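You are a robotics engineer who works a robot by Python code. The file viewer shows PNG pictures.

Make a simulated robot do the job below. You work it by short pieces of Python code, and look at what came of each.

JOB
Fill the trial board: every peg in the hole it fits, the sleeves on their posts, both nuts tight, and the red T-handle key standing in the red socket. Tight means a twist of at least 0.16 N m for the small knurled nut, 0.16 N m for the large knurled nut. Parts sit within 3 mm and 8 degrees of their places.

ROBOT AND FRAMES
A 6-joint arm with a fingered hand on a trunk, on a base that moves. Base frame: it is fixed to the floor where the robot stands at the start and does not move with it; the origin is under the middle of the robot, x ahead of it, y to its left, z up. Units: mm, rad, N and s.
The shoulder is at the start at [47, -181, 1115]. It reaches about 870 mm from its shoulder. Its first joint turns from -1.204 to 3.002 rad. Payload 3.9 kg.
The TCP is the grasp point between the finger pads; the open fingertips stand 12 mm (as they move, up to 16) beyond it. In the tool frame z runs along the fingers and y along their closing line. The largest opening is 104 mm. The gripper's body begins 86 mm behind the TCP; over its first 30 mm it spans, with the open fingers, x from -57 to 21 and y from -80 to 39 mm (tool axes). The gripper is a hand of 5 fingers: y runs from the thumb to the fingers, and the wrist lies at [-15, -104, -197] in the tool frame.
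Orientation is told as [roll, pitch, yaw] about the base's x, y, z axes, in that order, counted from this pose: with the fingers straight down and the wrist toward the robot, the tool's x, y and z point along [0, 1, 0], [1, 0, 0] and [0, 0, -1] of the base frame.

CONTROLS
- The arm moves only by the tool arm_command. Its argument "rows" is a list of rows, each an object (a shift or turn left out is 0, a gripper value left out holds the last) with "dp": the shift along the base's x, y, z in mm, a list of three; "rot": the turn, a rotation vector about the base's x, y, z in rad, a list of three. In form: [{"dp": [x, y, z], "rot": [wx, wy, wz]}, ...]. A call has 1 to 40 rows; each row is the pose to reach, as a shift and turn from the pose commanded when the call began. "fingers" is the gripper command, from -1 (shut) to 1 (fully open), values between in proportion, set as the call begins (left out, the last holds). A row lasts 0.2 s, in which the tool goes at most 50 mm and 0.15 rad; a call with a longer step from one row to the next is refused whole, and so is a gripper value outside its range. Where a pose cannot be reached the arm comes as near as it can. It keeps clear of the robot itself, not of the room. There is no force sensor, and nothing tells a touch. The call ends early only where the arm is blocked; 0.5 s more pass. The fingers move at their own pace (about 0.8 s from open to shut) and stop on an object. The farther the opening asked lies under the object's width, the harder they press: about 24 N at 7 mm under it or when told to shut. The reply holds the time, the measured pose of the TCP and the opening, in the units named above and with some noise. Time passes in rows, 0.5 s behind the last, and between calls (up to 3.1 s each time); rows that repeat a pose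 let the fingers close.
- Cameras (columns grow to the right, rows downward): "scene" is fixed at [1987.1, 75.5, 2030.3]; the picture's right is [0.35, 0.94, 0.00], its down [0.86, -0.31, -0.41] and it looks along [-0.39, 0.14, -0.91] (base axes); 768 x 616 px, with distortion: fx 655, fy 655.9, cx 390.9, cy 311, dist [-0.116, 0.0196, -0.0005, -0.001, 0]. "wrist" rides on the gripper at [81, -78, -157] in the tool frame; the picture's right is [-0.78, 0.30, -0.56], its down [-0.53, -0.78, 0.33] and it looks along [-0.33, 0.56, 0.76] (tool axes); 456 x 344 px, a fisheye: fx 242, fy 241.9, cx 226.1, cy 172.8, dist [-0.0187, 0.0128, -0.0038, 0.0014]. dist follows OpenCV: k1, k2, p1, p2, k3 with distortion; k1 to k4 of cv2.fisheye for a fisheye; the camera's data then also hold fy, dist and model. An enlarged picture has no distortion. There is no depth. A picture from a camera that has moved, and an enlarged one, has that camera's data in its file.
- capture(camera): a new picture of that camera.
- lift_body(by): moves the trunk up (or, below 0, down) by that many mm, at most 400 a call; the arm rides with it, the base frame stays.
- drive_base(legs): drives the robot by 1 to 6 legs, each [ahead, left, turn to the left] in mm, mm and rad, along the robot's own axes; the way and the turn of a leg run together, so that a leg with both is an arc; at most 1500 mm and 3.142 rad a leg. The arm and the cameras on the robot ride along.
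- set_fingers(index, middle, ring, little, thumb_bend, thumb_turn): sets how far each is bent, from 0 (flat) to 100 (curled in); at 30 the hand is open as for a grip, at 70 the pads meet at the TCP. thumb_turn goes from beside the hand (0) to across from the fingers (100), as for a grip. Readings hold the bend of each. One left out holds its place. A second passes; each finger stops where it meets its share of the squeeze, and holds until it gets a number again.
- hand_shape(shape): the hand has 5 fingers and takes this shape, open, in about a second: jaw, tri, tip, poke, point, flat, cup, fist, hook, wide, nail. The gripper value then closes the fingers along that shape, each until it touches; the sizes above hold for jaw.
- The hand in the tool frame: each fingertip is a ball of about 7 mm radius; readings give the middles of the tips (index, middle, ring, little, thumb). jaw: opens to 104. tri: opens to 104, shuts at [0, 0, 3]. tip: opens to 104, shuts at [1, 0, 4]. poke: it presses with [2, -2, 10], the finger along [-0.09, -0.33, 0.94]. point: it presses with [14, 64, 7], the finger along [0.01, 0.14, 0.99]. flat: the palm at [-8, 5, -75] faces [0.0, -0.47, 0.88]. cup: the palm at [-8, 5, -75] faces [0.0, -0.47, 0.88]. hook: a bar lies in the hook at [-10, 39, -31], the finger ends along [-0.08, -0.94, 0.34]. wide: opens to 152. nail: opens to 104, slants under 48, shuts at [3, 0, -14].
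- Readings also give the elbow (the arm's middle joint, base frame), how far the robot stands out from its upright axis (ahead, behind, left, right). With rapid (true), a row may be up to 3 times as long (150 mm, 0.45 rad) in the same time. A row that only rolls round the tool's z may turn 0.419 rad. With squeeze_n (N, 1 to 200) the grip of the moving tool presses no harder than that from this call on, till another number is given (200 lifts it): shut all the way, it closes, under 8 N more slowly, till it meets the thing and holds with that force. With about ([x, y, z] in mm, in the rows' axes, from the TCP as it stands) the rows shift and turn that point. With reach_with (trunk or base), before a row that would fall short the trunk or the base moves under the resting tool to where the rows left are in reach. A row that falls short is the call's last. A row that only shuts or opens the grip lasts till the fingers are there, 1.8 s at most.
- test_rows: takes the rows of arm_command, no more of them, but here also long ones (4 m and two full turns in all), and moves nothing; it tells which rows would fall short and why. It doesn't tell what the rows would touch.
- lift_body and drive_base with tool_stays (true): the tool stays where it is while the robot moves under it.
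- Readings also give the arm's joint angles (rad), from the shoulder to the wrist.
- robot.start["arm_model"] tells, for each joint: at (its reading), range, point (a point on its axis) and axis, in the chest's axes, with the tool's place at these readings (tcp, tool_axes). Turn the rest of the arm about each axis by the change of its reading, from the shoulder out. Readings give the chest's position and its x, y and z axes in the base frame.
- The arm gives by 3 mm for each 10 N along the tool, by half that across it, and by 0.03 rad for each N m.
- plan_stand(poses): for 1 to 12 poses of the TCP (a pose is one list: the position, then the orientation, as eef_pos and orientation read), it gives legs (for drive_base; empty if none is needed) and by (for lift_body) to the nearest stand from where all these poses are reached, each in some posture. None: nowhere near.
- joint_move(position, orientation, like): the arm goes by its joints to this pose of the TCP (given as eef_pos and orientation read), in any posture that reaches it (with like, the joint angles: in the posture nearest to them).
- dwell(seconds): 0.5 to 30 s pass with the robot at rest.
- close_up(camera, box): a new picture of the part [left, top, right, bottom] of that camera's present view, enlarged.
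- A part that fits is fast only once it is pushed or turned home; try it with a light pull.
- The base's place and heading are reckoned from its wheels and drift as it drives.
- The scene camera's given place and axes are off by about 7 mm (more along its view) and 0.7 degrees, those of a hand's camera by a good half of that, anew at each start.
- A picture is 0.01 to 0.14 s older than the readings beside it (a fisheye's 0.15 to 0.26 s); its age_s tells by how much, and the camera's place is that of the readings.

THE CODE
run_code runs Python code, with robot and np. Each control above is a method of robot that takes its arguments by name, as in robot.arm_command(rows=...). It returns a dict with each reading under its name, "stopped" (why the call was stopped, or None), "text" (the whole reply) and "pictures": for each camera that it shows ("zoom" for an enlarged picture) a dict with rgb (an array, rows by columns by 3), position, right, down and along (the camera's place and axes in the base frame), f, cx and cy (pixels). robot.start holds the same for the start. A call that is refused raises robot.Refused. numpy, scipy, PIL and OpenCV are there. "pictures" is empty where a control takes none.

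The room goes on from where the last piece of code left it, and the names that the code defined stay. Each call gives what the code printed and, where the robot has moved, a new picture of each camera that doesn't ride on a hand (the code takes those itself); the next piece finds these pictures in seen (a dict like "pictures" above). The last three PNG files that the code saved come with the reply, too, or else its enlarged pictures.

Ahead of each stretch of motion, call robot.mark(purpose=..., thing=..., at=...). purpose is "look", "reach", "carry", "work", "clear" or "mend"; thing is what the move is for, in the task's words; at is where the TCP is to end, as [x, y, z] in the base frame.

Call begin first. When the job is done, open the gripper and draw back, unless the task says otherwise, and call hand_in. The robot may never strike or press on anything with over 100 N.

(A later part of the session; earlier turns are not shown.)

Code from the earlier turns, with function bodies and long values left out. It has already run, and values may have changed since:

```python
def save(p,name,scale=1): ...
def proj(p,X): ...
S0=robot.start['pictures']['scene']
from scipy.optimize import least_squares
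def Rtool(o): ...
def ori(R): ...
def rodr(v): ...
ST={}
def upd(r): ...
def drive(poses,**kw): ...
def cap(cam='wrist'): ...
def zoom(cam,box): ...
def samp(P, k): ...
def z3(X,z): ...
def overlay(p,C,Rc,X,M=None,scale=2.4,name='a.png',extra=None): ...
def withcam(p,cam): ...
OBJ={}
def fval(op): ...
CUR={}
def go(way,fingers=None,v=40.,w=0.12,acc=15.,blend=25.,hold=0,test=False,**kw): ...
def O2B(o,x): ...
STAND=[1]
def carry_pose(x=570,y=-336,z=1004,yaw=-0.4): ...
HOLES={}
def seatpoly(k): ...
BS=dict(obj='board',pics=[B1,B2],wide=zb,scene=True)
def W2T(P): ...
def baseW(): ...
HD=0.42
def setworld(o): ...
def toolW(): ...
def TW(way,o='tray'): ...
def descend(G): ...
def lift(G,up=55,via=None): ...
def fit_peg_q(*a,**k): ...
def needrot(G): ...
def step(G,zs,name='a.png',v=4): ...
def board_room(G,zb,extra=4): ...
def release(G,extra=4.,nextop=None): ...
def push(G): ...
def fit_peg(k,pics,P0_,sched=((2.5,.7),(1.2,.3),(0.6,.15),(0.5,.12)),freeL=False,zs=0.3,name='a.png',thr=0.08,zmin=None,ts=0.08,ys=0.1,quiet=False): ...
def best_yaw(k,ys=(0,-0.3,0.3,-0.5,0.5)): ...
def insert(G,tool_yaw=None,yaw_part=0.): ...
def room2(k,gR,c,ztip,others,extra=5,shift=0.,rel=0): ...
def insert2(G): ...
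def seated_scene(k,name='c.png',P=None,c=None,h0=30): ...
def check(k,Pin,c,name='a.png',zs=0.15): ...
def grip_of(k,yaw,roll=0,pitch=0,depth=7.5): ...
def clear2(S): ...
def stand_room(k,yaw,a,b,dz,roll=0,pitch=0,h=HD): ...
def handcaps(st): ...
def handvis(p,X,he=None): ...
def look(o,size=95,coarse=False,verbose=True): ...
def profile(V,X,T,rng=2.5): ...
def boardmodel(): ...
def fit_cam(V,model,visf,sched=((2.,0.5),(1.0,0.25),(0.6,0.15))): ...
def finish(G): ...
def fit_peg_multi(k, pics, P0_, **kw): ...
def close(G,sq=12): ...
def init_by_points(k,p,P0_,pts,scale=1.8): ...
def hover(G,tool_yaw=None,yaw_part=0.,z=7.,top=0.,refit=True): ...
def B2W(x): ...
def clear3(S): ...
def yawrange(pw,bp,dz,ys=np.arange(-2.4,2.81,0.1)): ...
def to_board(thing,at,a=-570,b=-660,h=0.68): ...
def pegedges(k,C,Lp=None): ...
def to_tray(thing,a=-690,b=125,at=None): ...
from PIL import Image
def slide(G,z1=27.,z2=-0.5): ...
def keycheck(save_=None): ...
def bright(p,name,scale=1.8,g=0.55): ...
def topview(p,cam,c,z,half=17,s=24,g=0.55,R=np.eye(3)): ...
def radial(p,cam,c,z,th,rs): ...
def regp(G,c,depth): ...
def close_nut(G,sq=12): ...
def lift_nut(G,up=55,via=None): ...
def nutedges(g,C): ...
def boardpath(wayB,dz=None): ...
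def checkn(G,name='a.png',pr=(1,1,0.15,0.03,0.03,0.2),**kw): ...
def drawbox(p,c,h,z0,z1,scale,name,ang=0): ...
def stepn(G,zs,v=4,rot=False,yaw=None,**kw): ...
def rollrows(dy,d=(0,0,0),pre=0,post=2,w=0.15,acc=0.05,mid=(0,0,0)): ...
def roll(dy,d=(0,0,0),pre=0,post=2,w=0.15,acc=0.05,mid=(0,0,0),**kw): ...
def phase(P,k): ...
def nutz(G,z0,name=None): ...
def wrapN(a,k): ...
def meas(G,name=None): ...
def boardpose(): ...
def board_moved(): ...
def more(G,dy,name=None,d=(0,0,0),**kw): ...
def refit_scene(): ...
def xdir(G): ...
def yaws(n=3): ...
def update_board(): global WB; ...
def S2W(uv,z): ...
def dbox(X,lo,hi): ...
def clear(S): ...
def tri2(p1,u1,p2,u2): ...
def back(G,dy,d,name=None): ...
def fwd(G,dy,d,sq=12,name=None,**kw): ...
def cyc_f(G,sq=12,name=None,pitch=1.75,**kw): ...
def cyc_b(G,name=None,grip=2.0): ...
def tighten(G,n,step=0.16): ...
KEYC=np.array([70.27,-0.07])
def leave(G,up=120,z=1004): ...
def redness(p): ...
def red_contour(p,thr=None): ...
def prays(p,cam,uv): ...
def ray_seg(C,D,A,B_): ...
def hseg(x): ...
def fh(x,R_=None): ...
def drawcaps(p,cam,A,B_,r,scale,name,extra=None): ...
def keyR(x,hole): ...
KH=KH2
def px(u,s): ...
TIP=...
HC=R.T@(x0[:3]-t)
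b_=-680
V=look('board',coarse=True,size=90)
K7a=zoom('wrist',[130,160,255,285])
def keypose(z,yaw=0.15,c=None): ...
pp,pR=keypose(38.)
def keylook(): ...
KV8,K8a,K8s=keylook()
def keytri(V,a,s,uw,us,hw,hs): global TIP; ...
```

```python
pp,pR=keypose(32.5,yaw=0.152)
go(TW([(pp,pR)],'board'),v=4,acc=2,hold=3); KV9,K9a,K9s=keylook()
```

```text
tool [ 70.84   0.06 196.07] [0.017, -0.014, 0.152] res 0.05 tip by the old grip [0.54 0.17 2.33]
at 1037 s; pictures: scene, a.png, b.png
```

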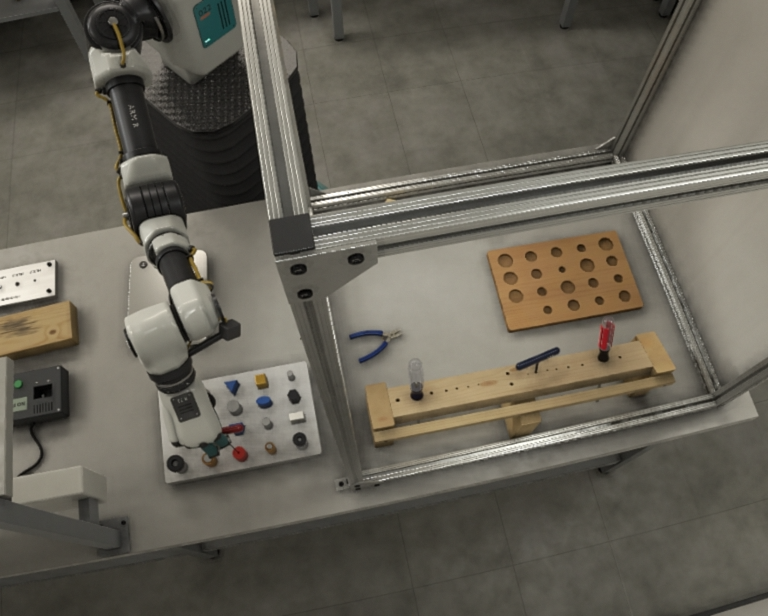

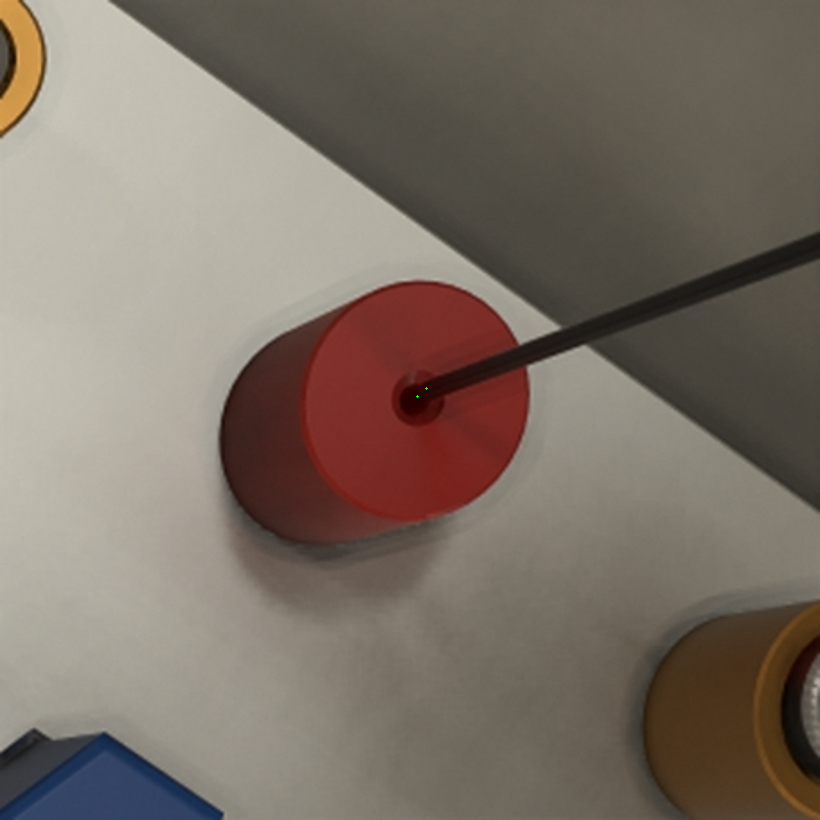

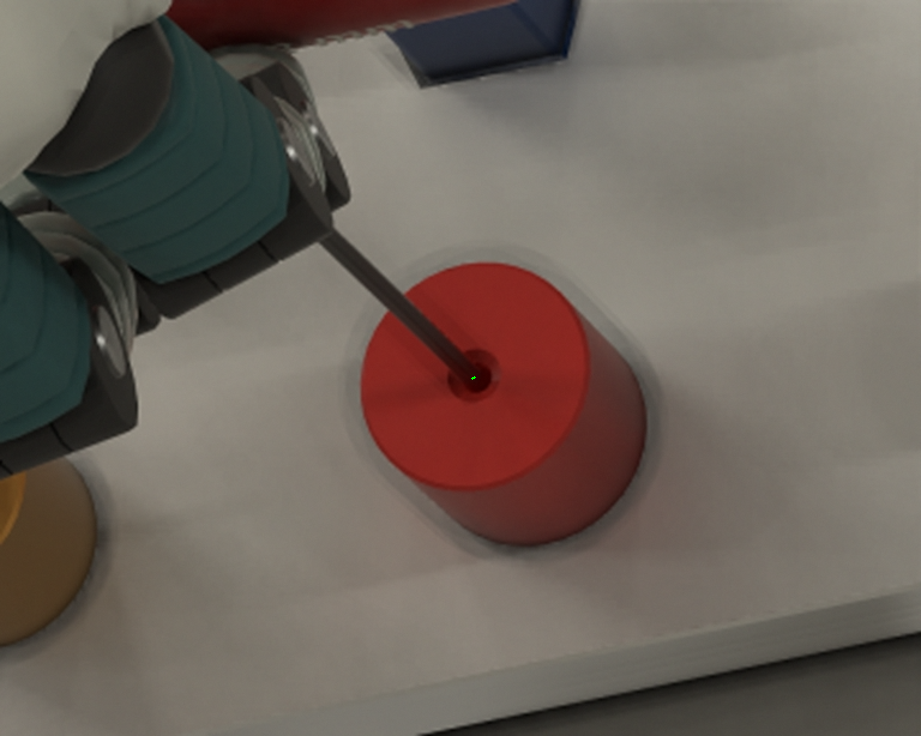

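```python
robot.mark(purpose='work',thing='red T-handle key',at=[float(x) for x in O2B('board',np.r_[KEYC,169])])
t,R=KV9['tool']; Rb=OBJ['board'][1]
go([(CUR['p']+Rb@[-0.25,0,-9.5],None)],v=3,acc=1.5,hold=3); KV10,K10a,K10s=keylook()
K10h=zoom('wrist',[130,160,255,285]); bright(K10h,'c.png',1.8,0.7); print(ST['opening'],np.array(ST['fingertips'])[[0,1,4]].ravel())
```

```text
tool [ 70.26  -1.59 186.46] [0.019, -0.015, 0.152] res 0.06 tip by the old grip [ 0.   -1.14 -7.28]
8.5 [  8.7  10.9   4.1 -10.3   8.9   4.4  -0.3 -11.6   2.9]
at 1038 s; pictures: scene, a.png, b.png, c.png
```

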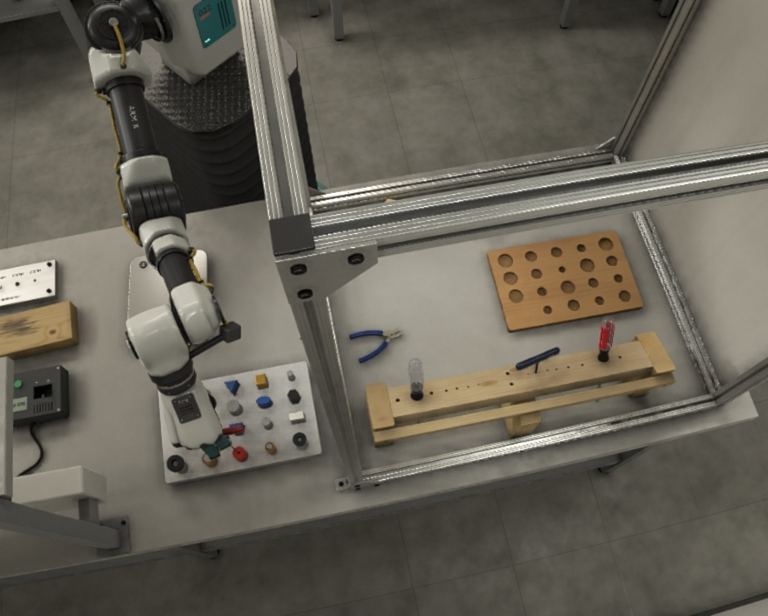

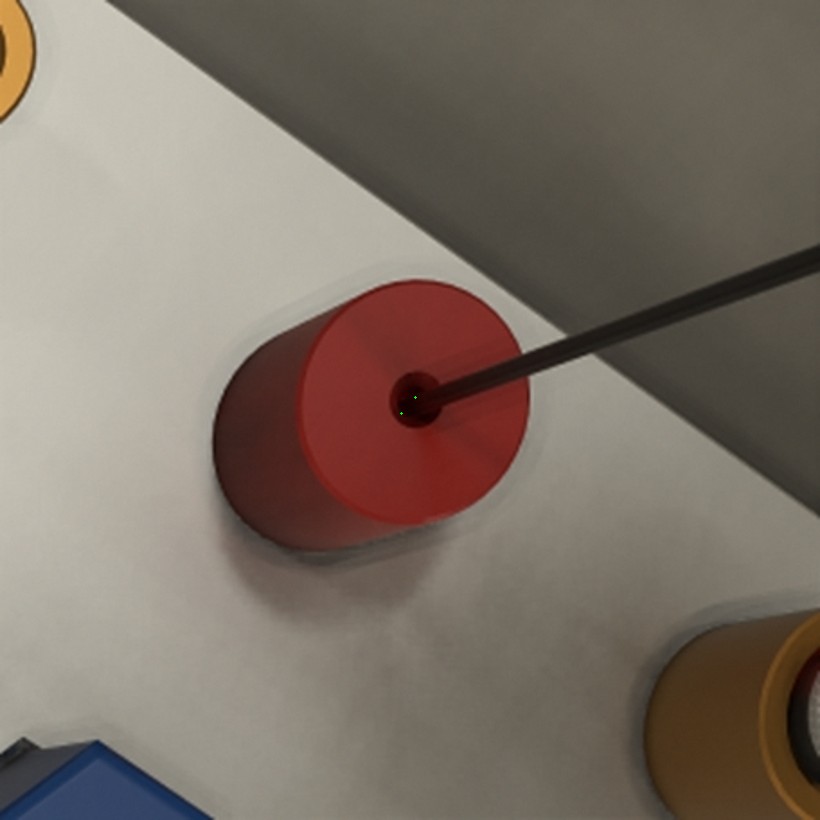

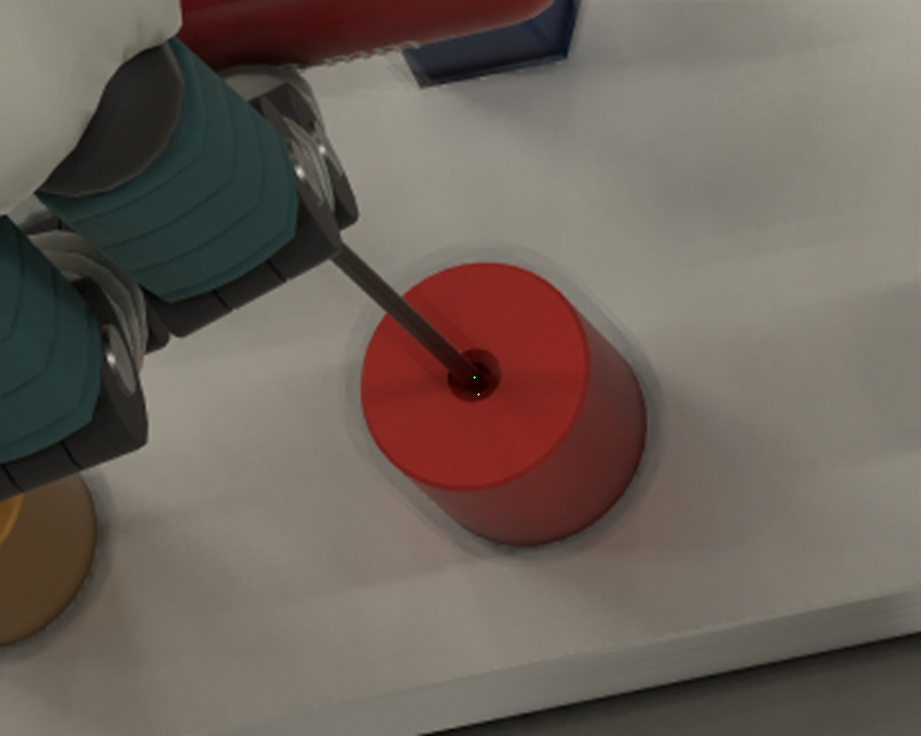

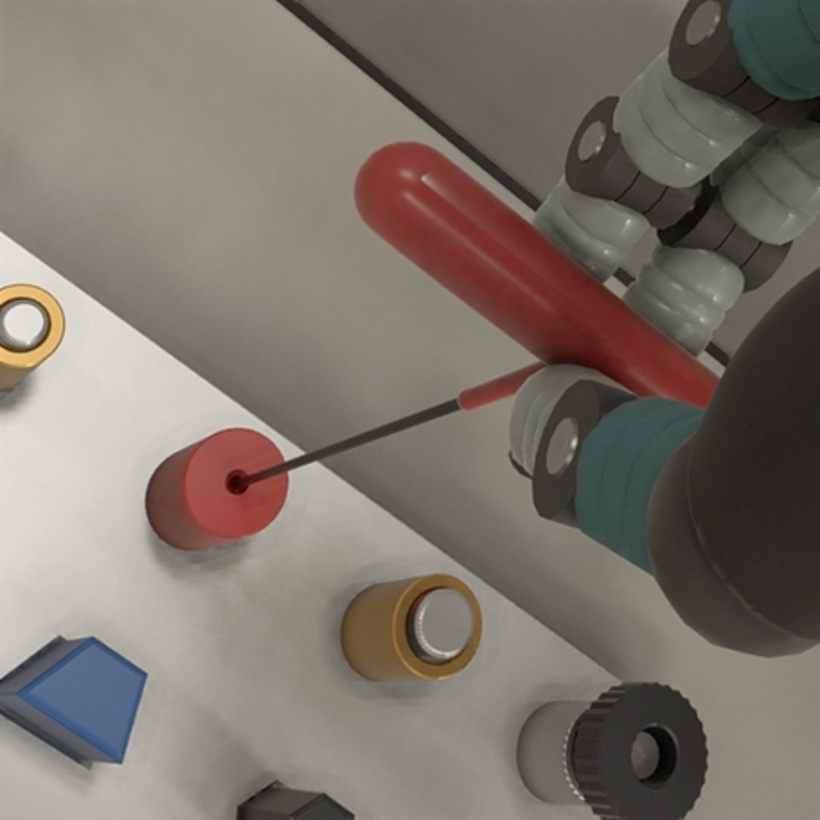

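```python
Rb=OBJ['board'][1]
go([(CUR['p']+Rb@[0.3,1.0,-18.5],None)],v=4,acc=2,hold=3); KV11,K11a,K11s=keylook()
K11h=zoom('wrist',[130,160,255,285]); bright(K11h,'c.png',1.8,0.7); print(ST['opening'],np.array(ST['fingertips'])[[0,1,4]].ravel())
```

```text
tool [ 70.93   0.64 167.84] [0.017, -0.015, 0.152] res 0.06 tip by the old grip [  0.71   0.83 -25.9 ]
8.5 [  7.8  10.7   3.4  -9.2   9.3   3.9  -0.9 -11.7   3.1]
at 1040 s; pictures: scene, a.png, b.png, c.png
```

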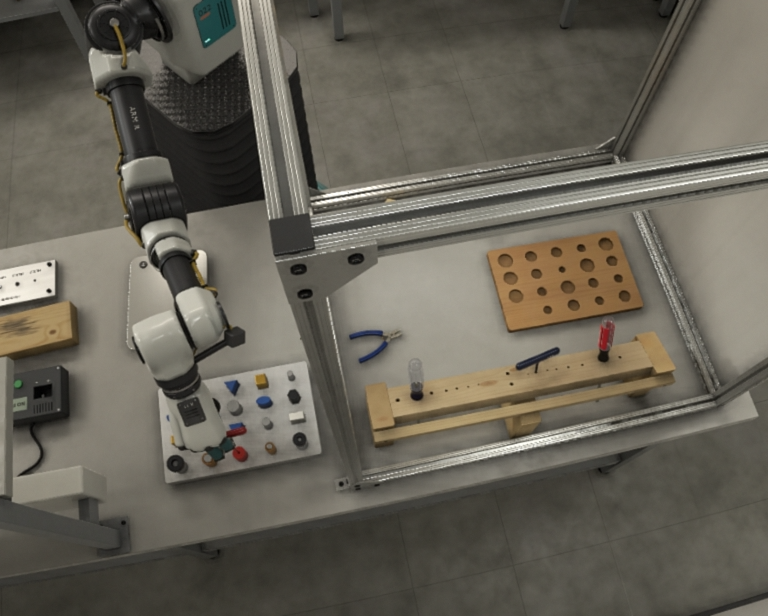

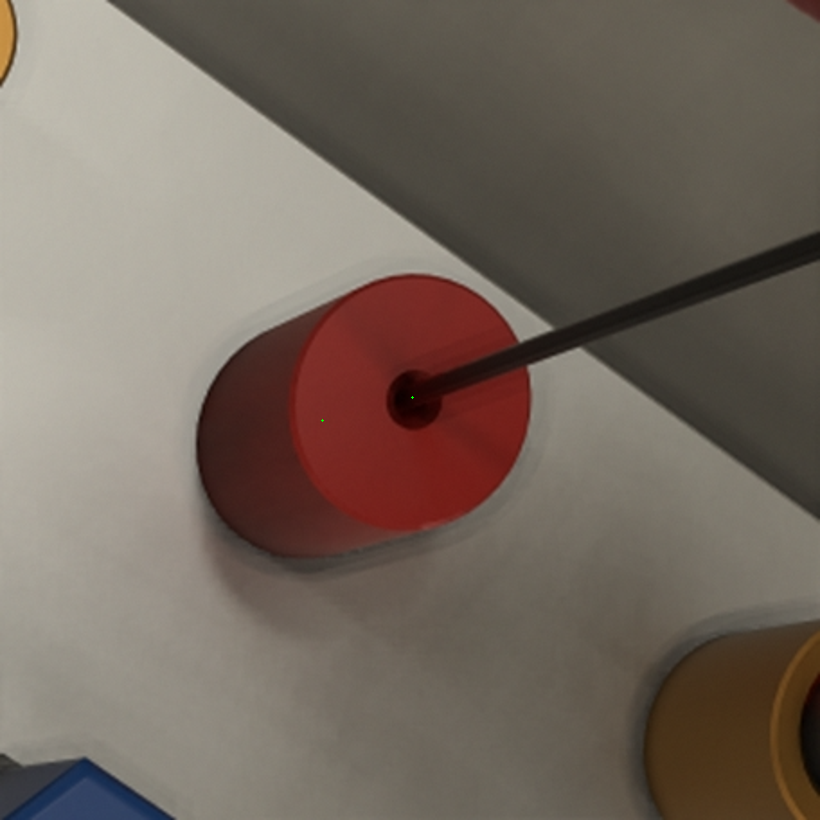

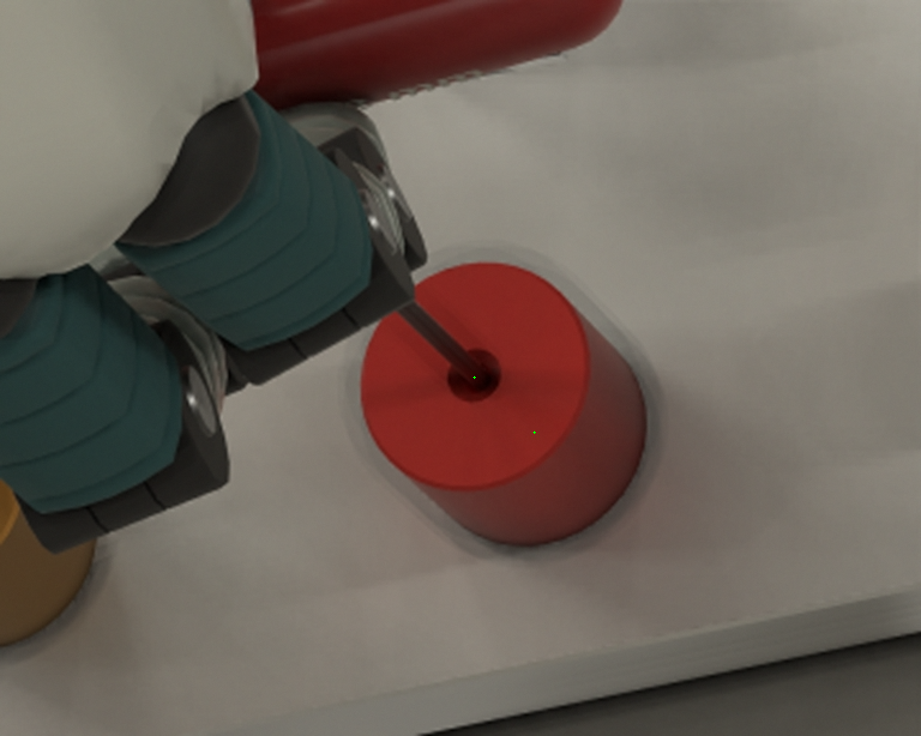

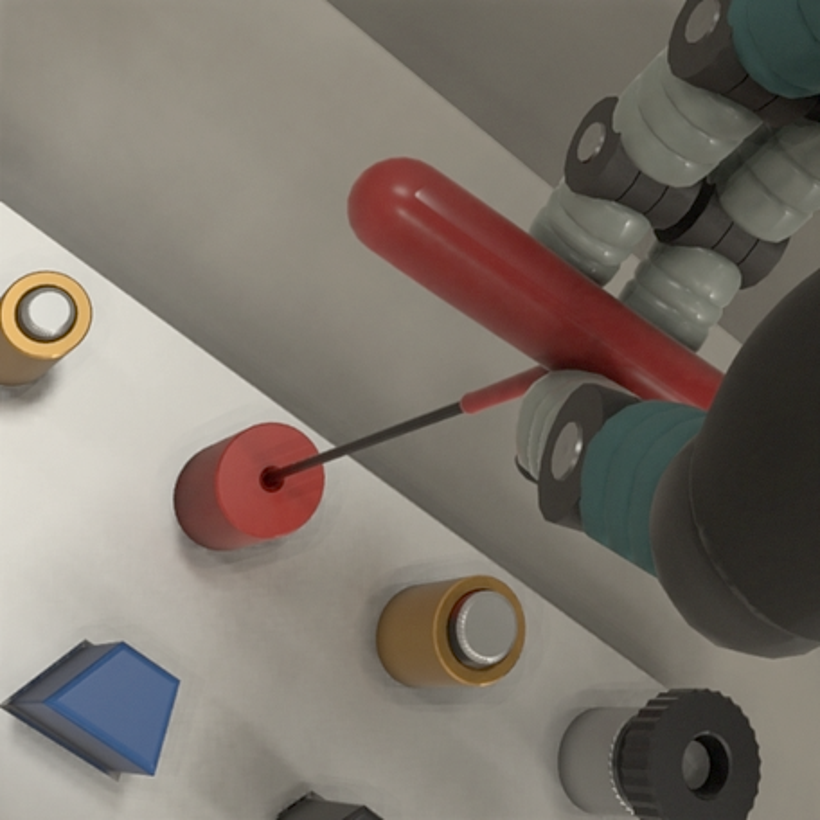

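```python
cp,cR=carry_pose(x=580,y=-380,z=1045)
robot.mark(purpose='clear',thing='red T-handle key',at=[float(a) for a in cp])
go([(CUR['p'],None)],fingers=fval(36),hold=1); ST['held']=None; print(ST['opening'])
KV12=look('board',verbose=False); K12h=zoom('wrist',[130,160,255,285]); bright(K12h,'a.png',1.8,0.7)
way=[(CUR['p']+[0,0,62],None),(cp,cR)]; tB,RB=OBJ['board']
txt=go(way,test=True)['text']; print(txt[:60],boardpath([(RB.T@(p-tB),None if r is None else RB.T@r) for p,r in way]),RB.T@(cp-tB))
```

```text
35.8
every row is in reach
fingertips at the last pose, as now be ((143.0, 'table'), np.False_) [-70.74  82.3  242.2 ]
at 1042 s; pictures: scene, a.png
```

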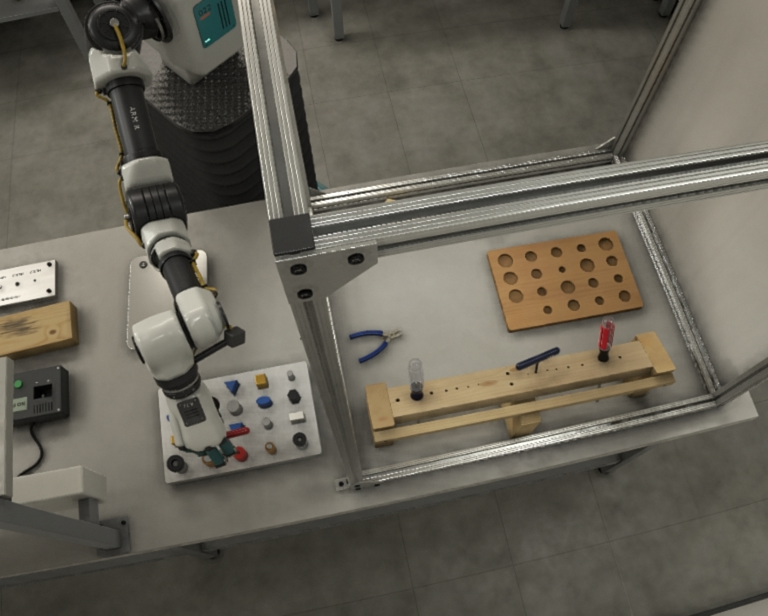

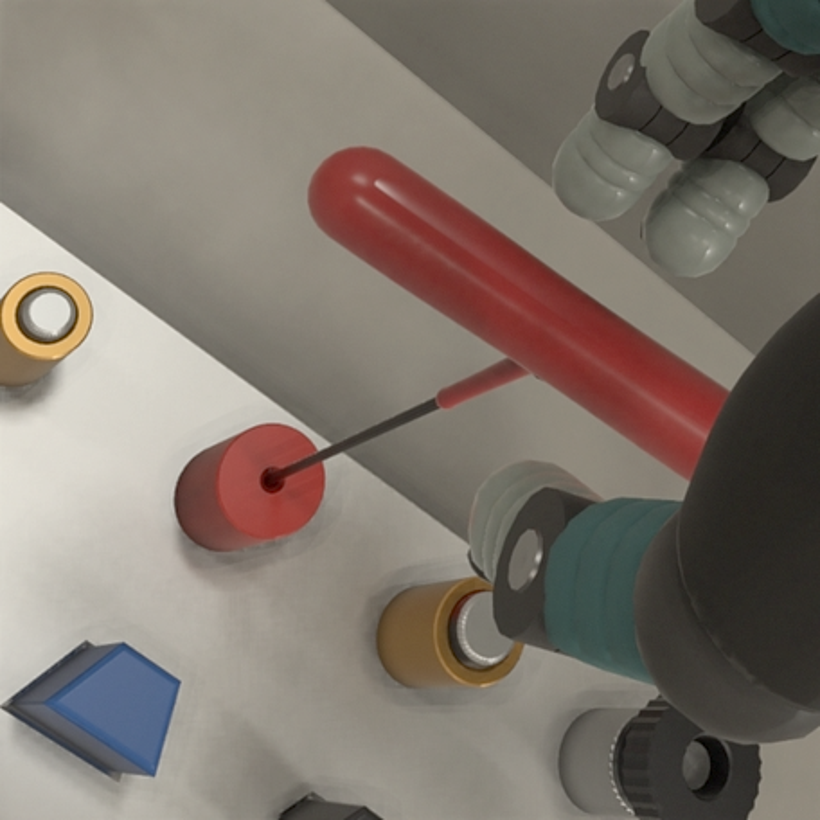

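```python
go(way,fingers=1,v=30,acc=7,blend=18,hold=3); print(ST['opening'],ST['eef_pos'])
KV13=V=look('board'); save(V['plain'],'b.png',2)
p=zoom('scene',[150,350,330,495]); save(p,'a.png',1.3)
w=withcam(V['plain'],V['cam']); u=proj(w,np.r_[KEYC,164]); print(u)
u=proj(withcam(S0,BS['cam']),np.r_[KEYC,120]); K13s=zoom('scene',[u[0]-50,u[1]-40,u[0]+50,u[1]+40])
RR=[prays(K12h,KV12['cam'],red_contour(K12h)[::2]),prays(K13s,BS['cam'],red_contour(K13s)[::2])]
x0=np.r_[KEYC+[1,4],164,0.05,0.]
RR=[(C,D[np.abs(ray_seg(C,D,*hseg(np.r_[x0,KH[5:]]))[0]-6.3)<8]) for C,D in RR]
for sc in (2,1,0.3): x0=least_squares(lambda y:fh(np.r_[y,KH[5:]],RR),x0,loss='cauchy',f_scale=sc).x
print('handle',x0.round(3).tolist(),'lean deg',np.degrees(np.linalg.norm(x0[:2]-KEYC)/(x0[2]-20)),'tip z',x0[2]-160)
drawcaps(K13s,BS['cam'],*hseg(np.r_[x0,KH[5:]]),KH[6],1.2,'c.png')
```

```text
103.9 [1546.0, -15.7, 1045.8]
board n 351 res 0.08 tool [-69.96  84.88 242.72] [0.001, 0.006, 0.238] | obj [1596.28  137.61  802.86] [-0.0008, 0.0035, -0.0469]
[278.27 194.56]
handle [69.712, 4.714, 162.388, 0.054, -0.035] lean deg 1.9379739333784503 tip z 2.3875881716152776
at 1045 s; pictures: scene, b.png, a.png, c.png
```

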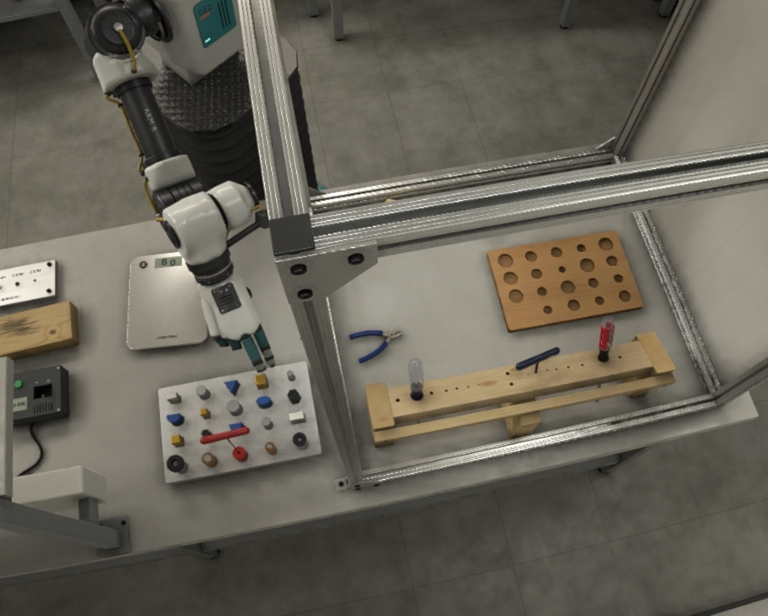

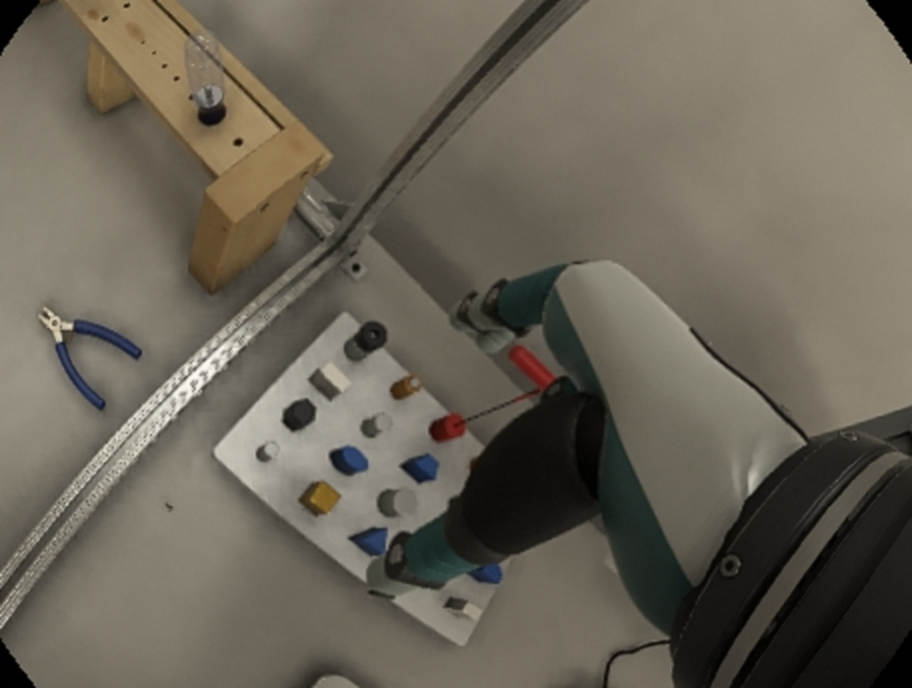

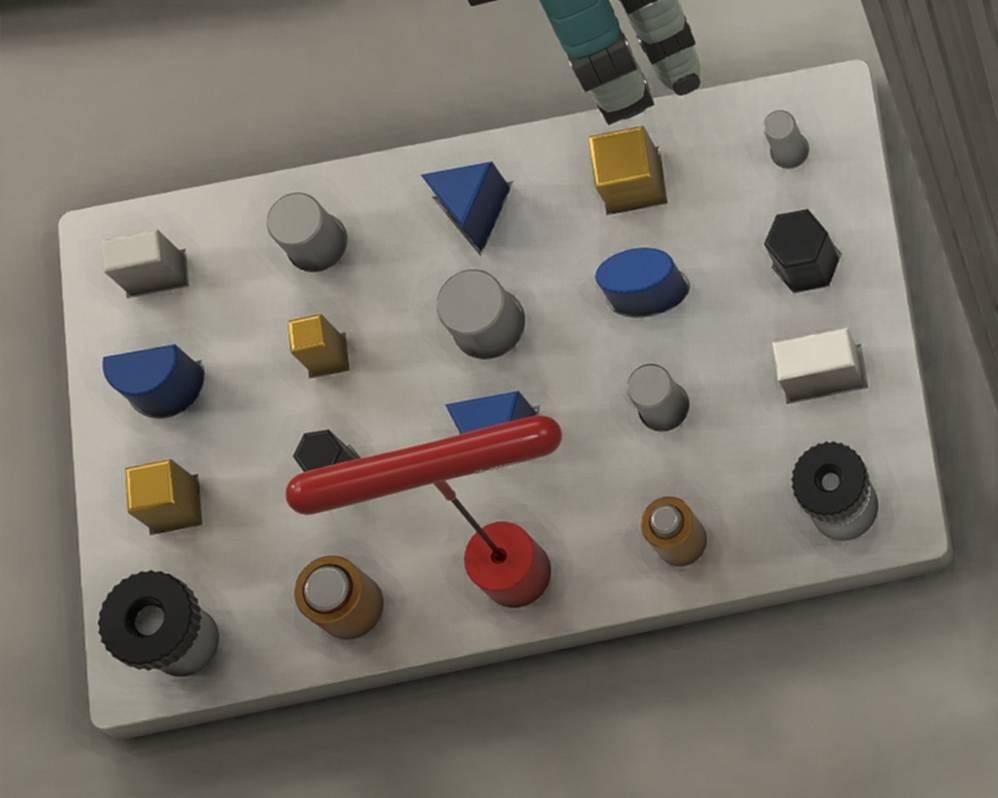

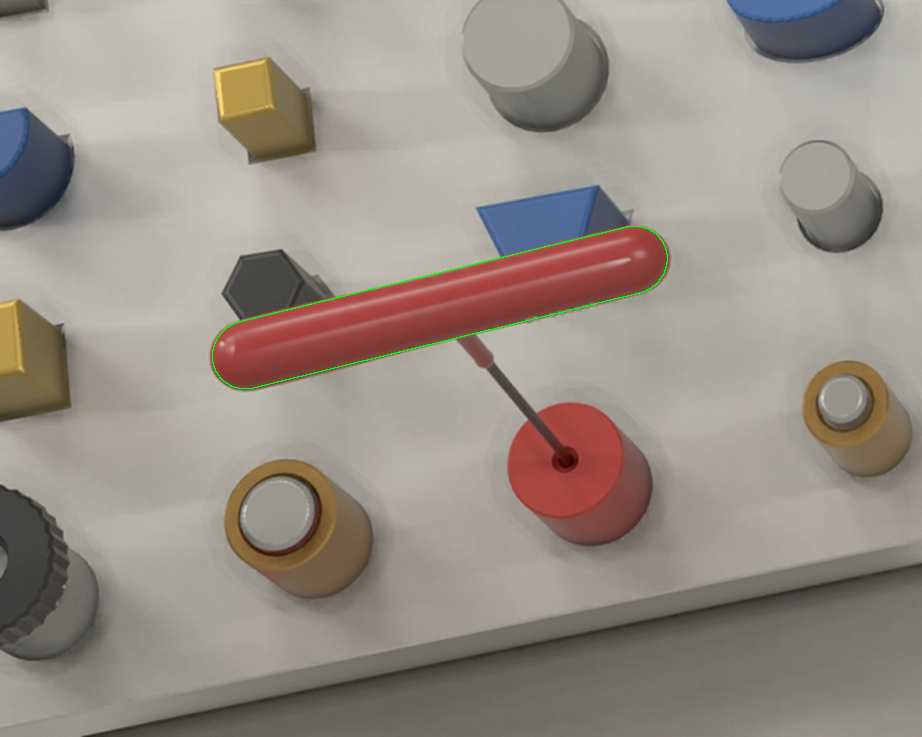

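```python
import io,contextlib
res={}
with contextlib.redirect_stdout(io.StringIO()):
    for k in HOLES: res[k]=float(seated_scene(k,name=None))
print(res)
now=cap('scene'); st=robot.start['pictures']['scene']['rgb']
Image.fromarray(np.concatenate([st,now['rgb']],1)).save('a.png')
# overlay of the seated tops on one enlarged picture
p=zoom('scene',[150,350,330,495]); X=np.concatenate([z3(samp(seatpoly(k),6)[0],29.3) for k in HOLES]); overlay(p,*BS['cam'],X,scale=1.6,name='b.png')
```

```text
{'r12': 29.0, 'sq20': 25.5, 'tri': 29.5, 'r20': 30.0, 'rectS': 31.5, 'hex20': 28.5, 'ell': 28.5, 'r24': 29.5, 'sq12': 30.5, 'D': 29.5, 'rectL': 28.5, 'r16': 29.5, 'trap': 28.5, 'hex15': 29.5, 'sq16': 29.5}
at 1045 s; pictures: a.png, b.png
```

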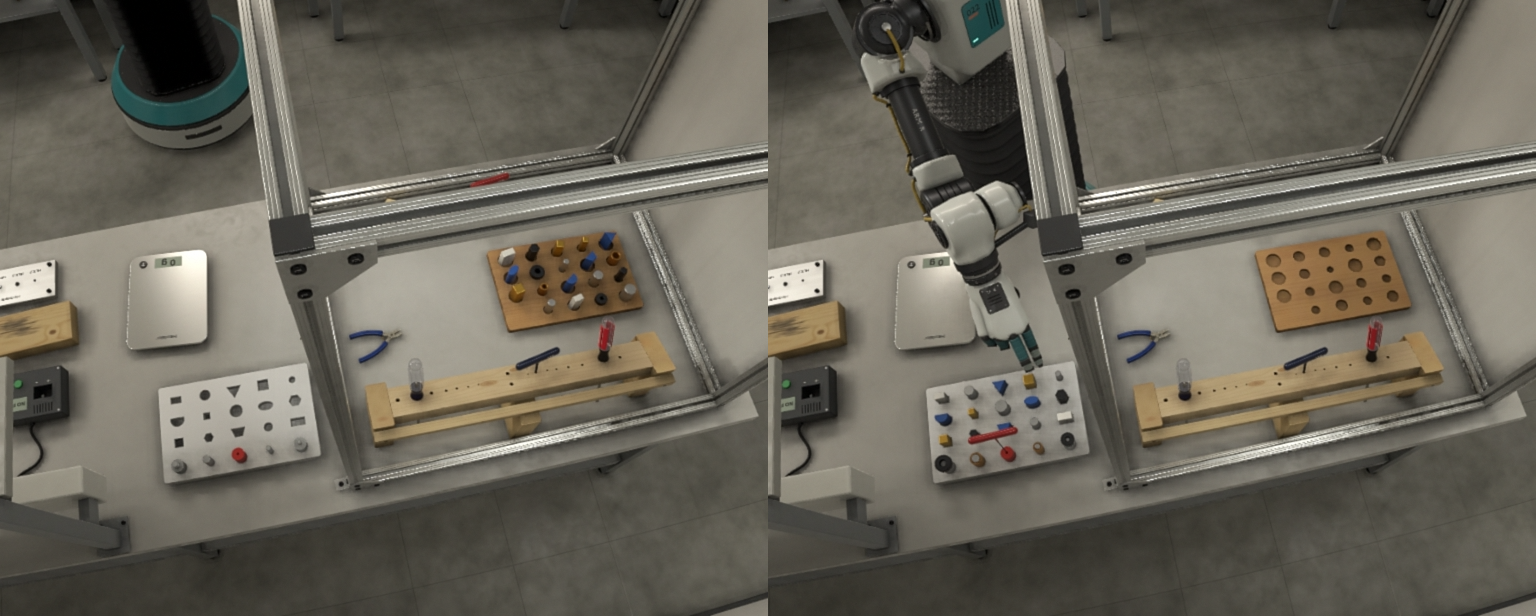

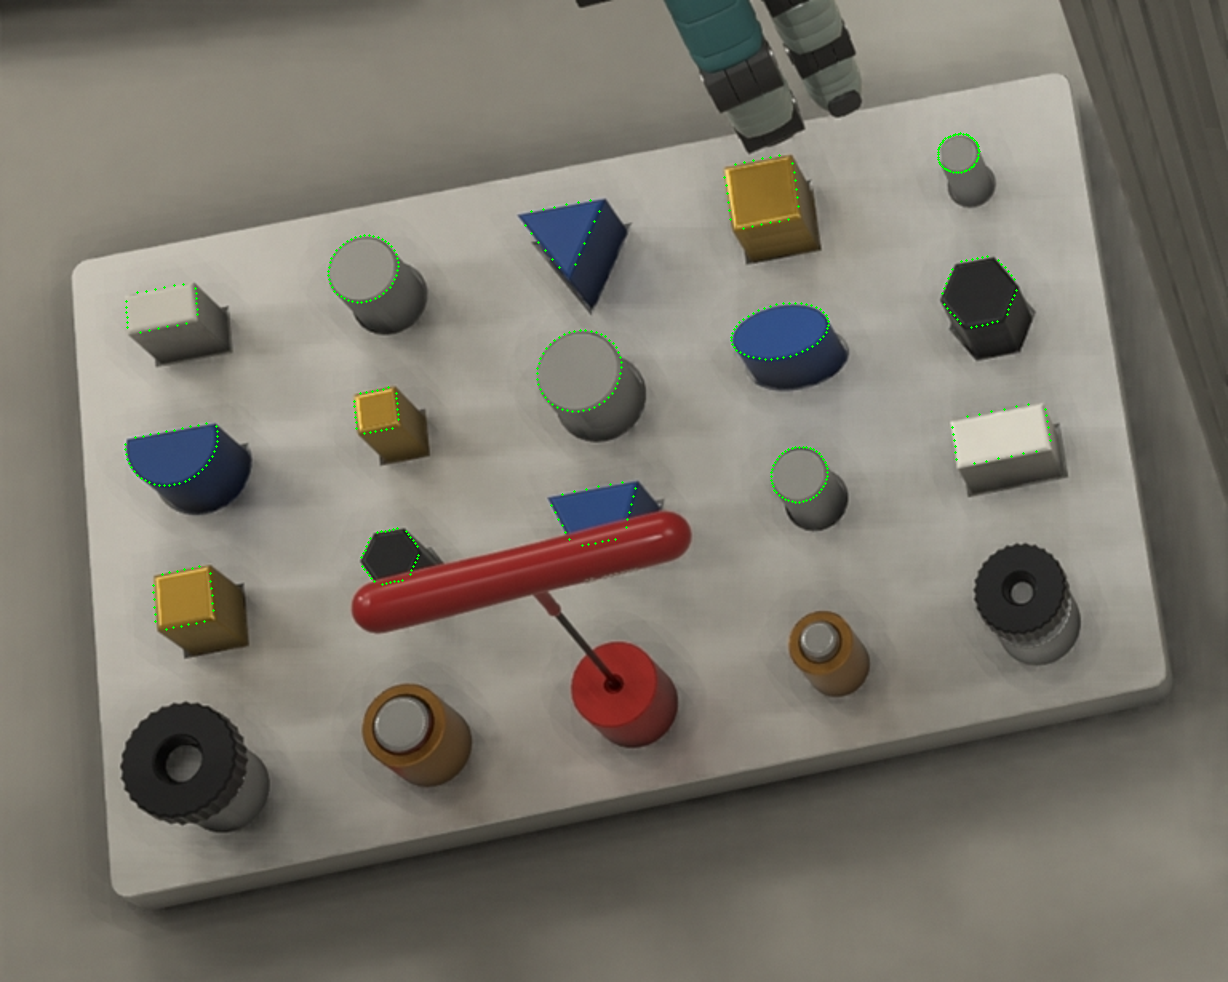

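Request:
hand_in()

```text
Handed in.
```

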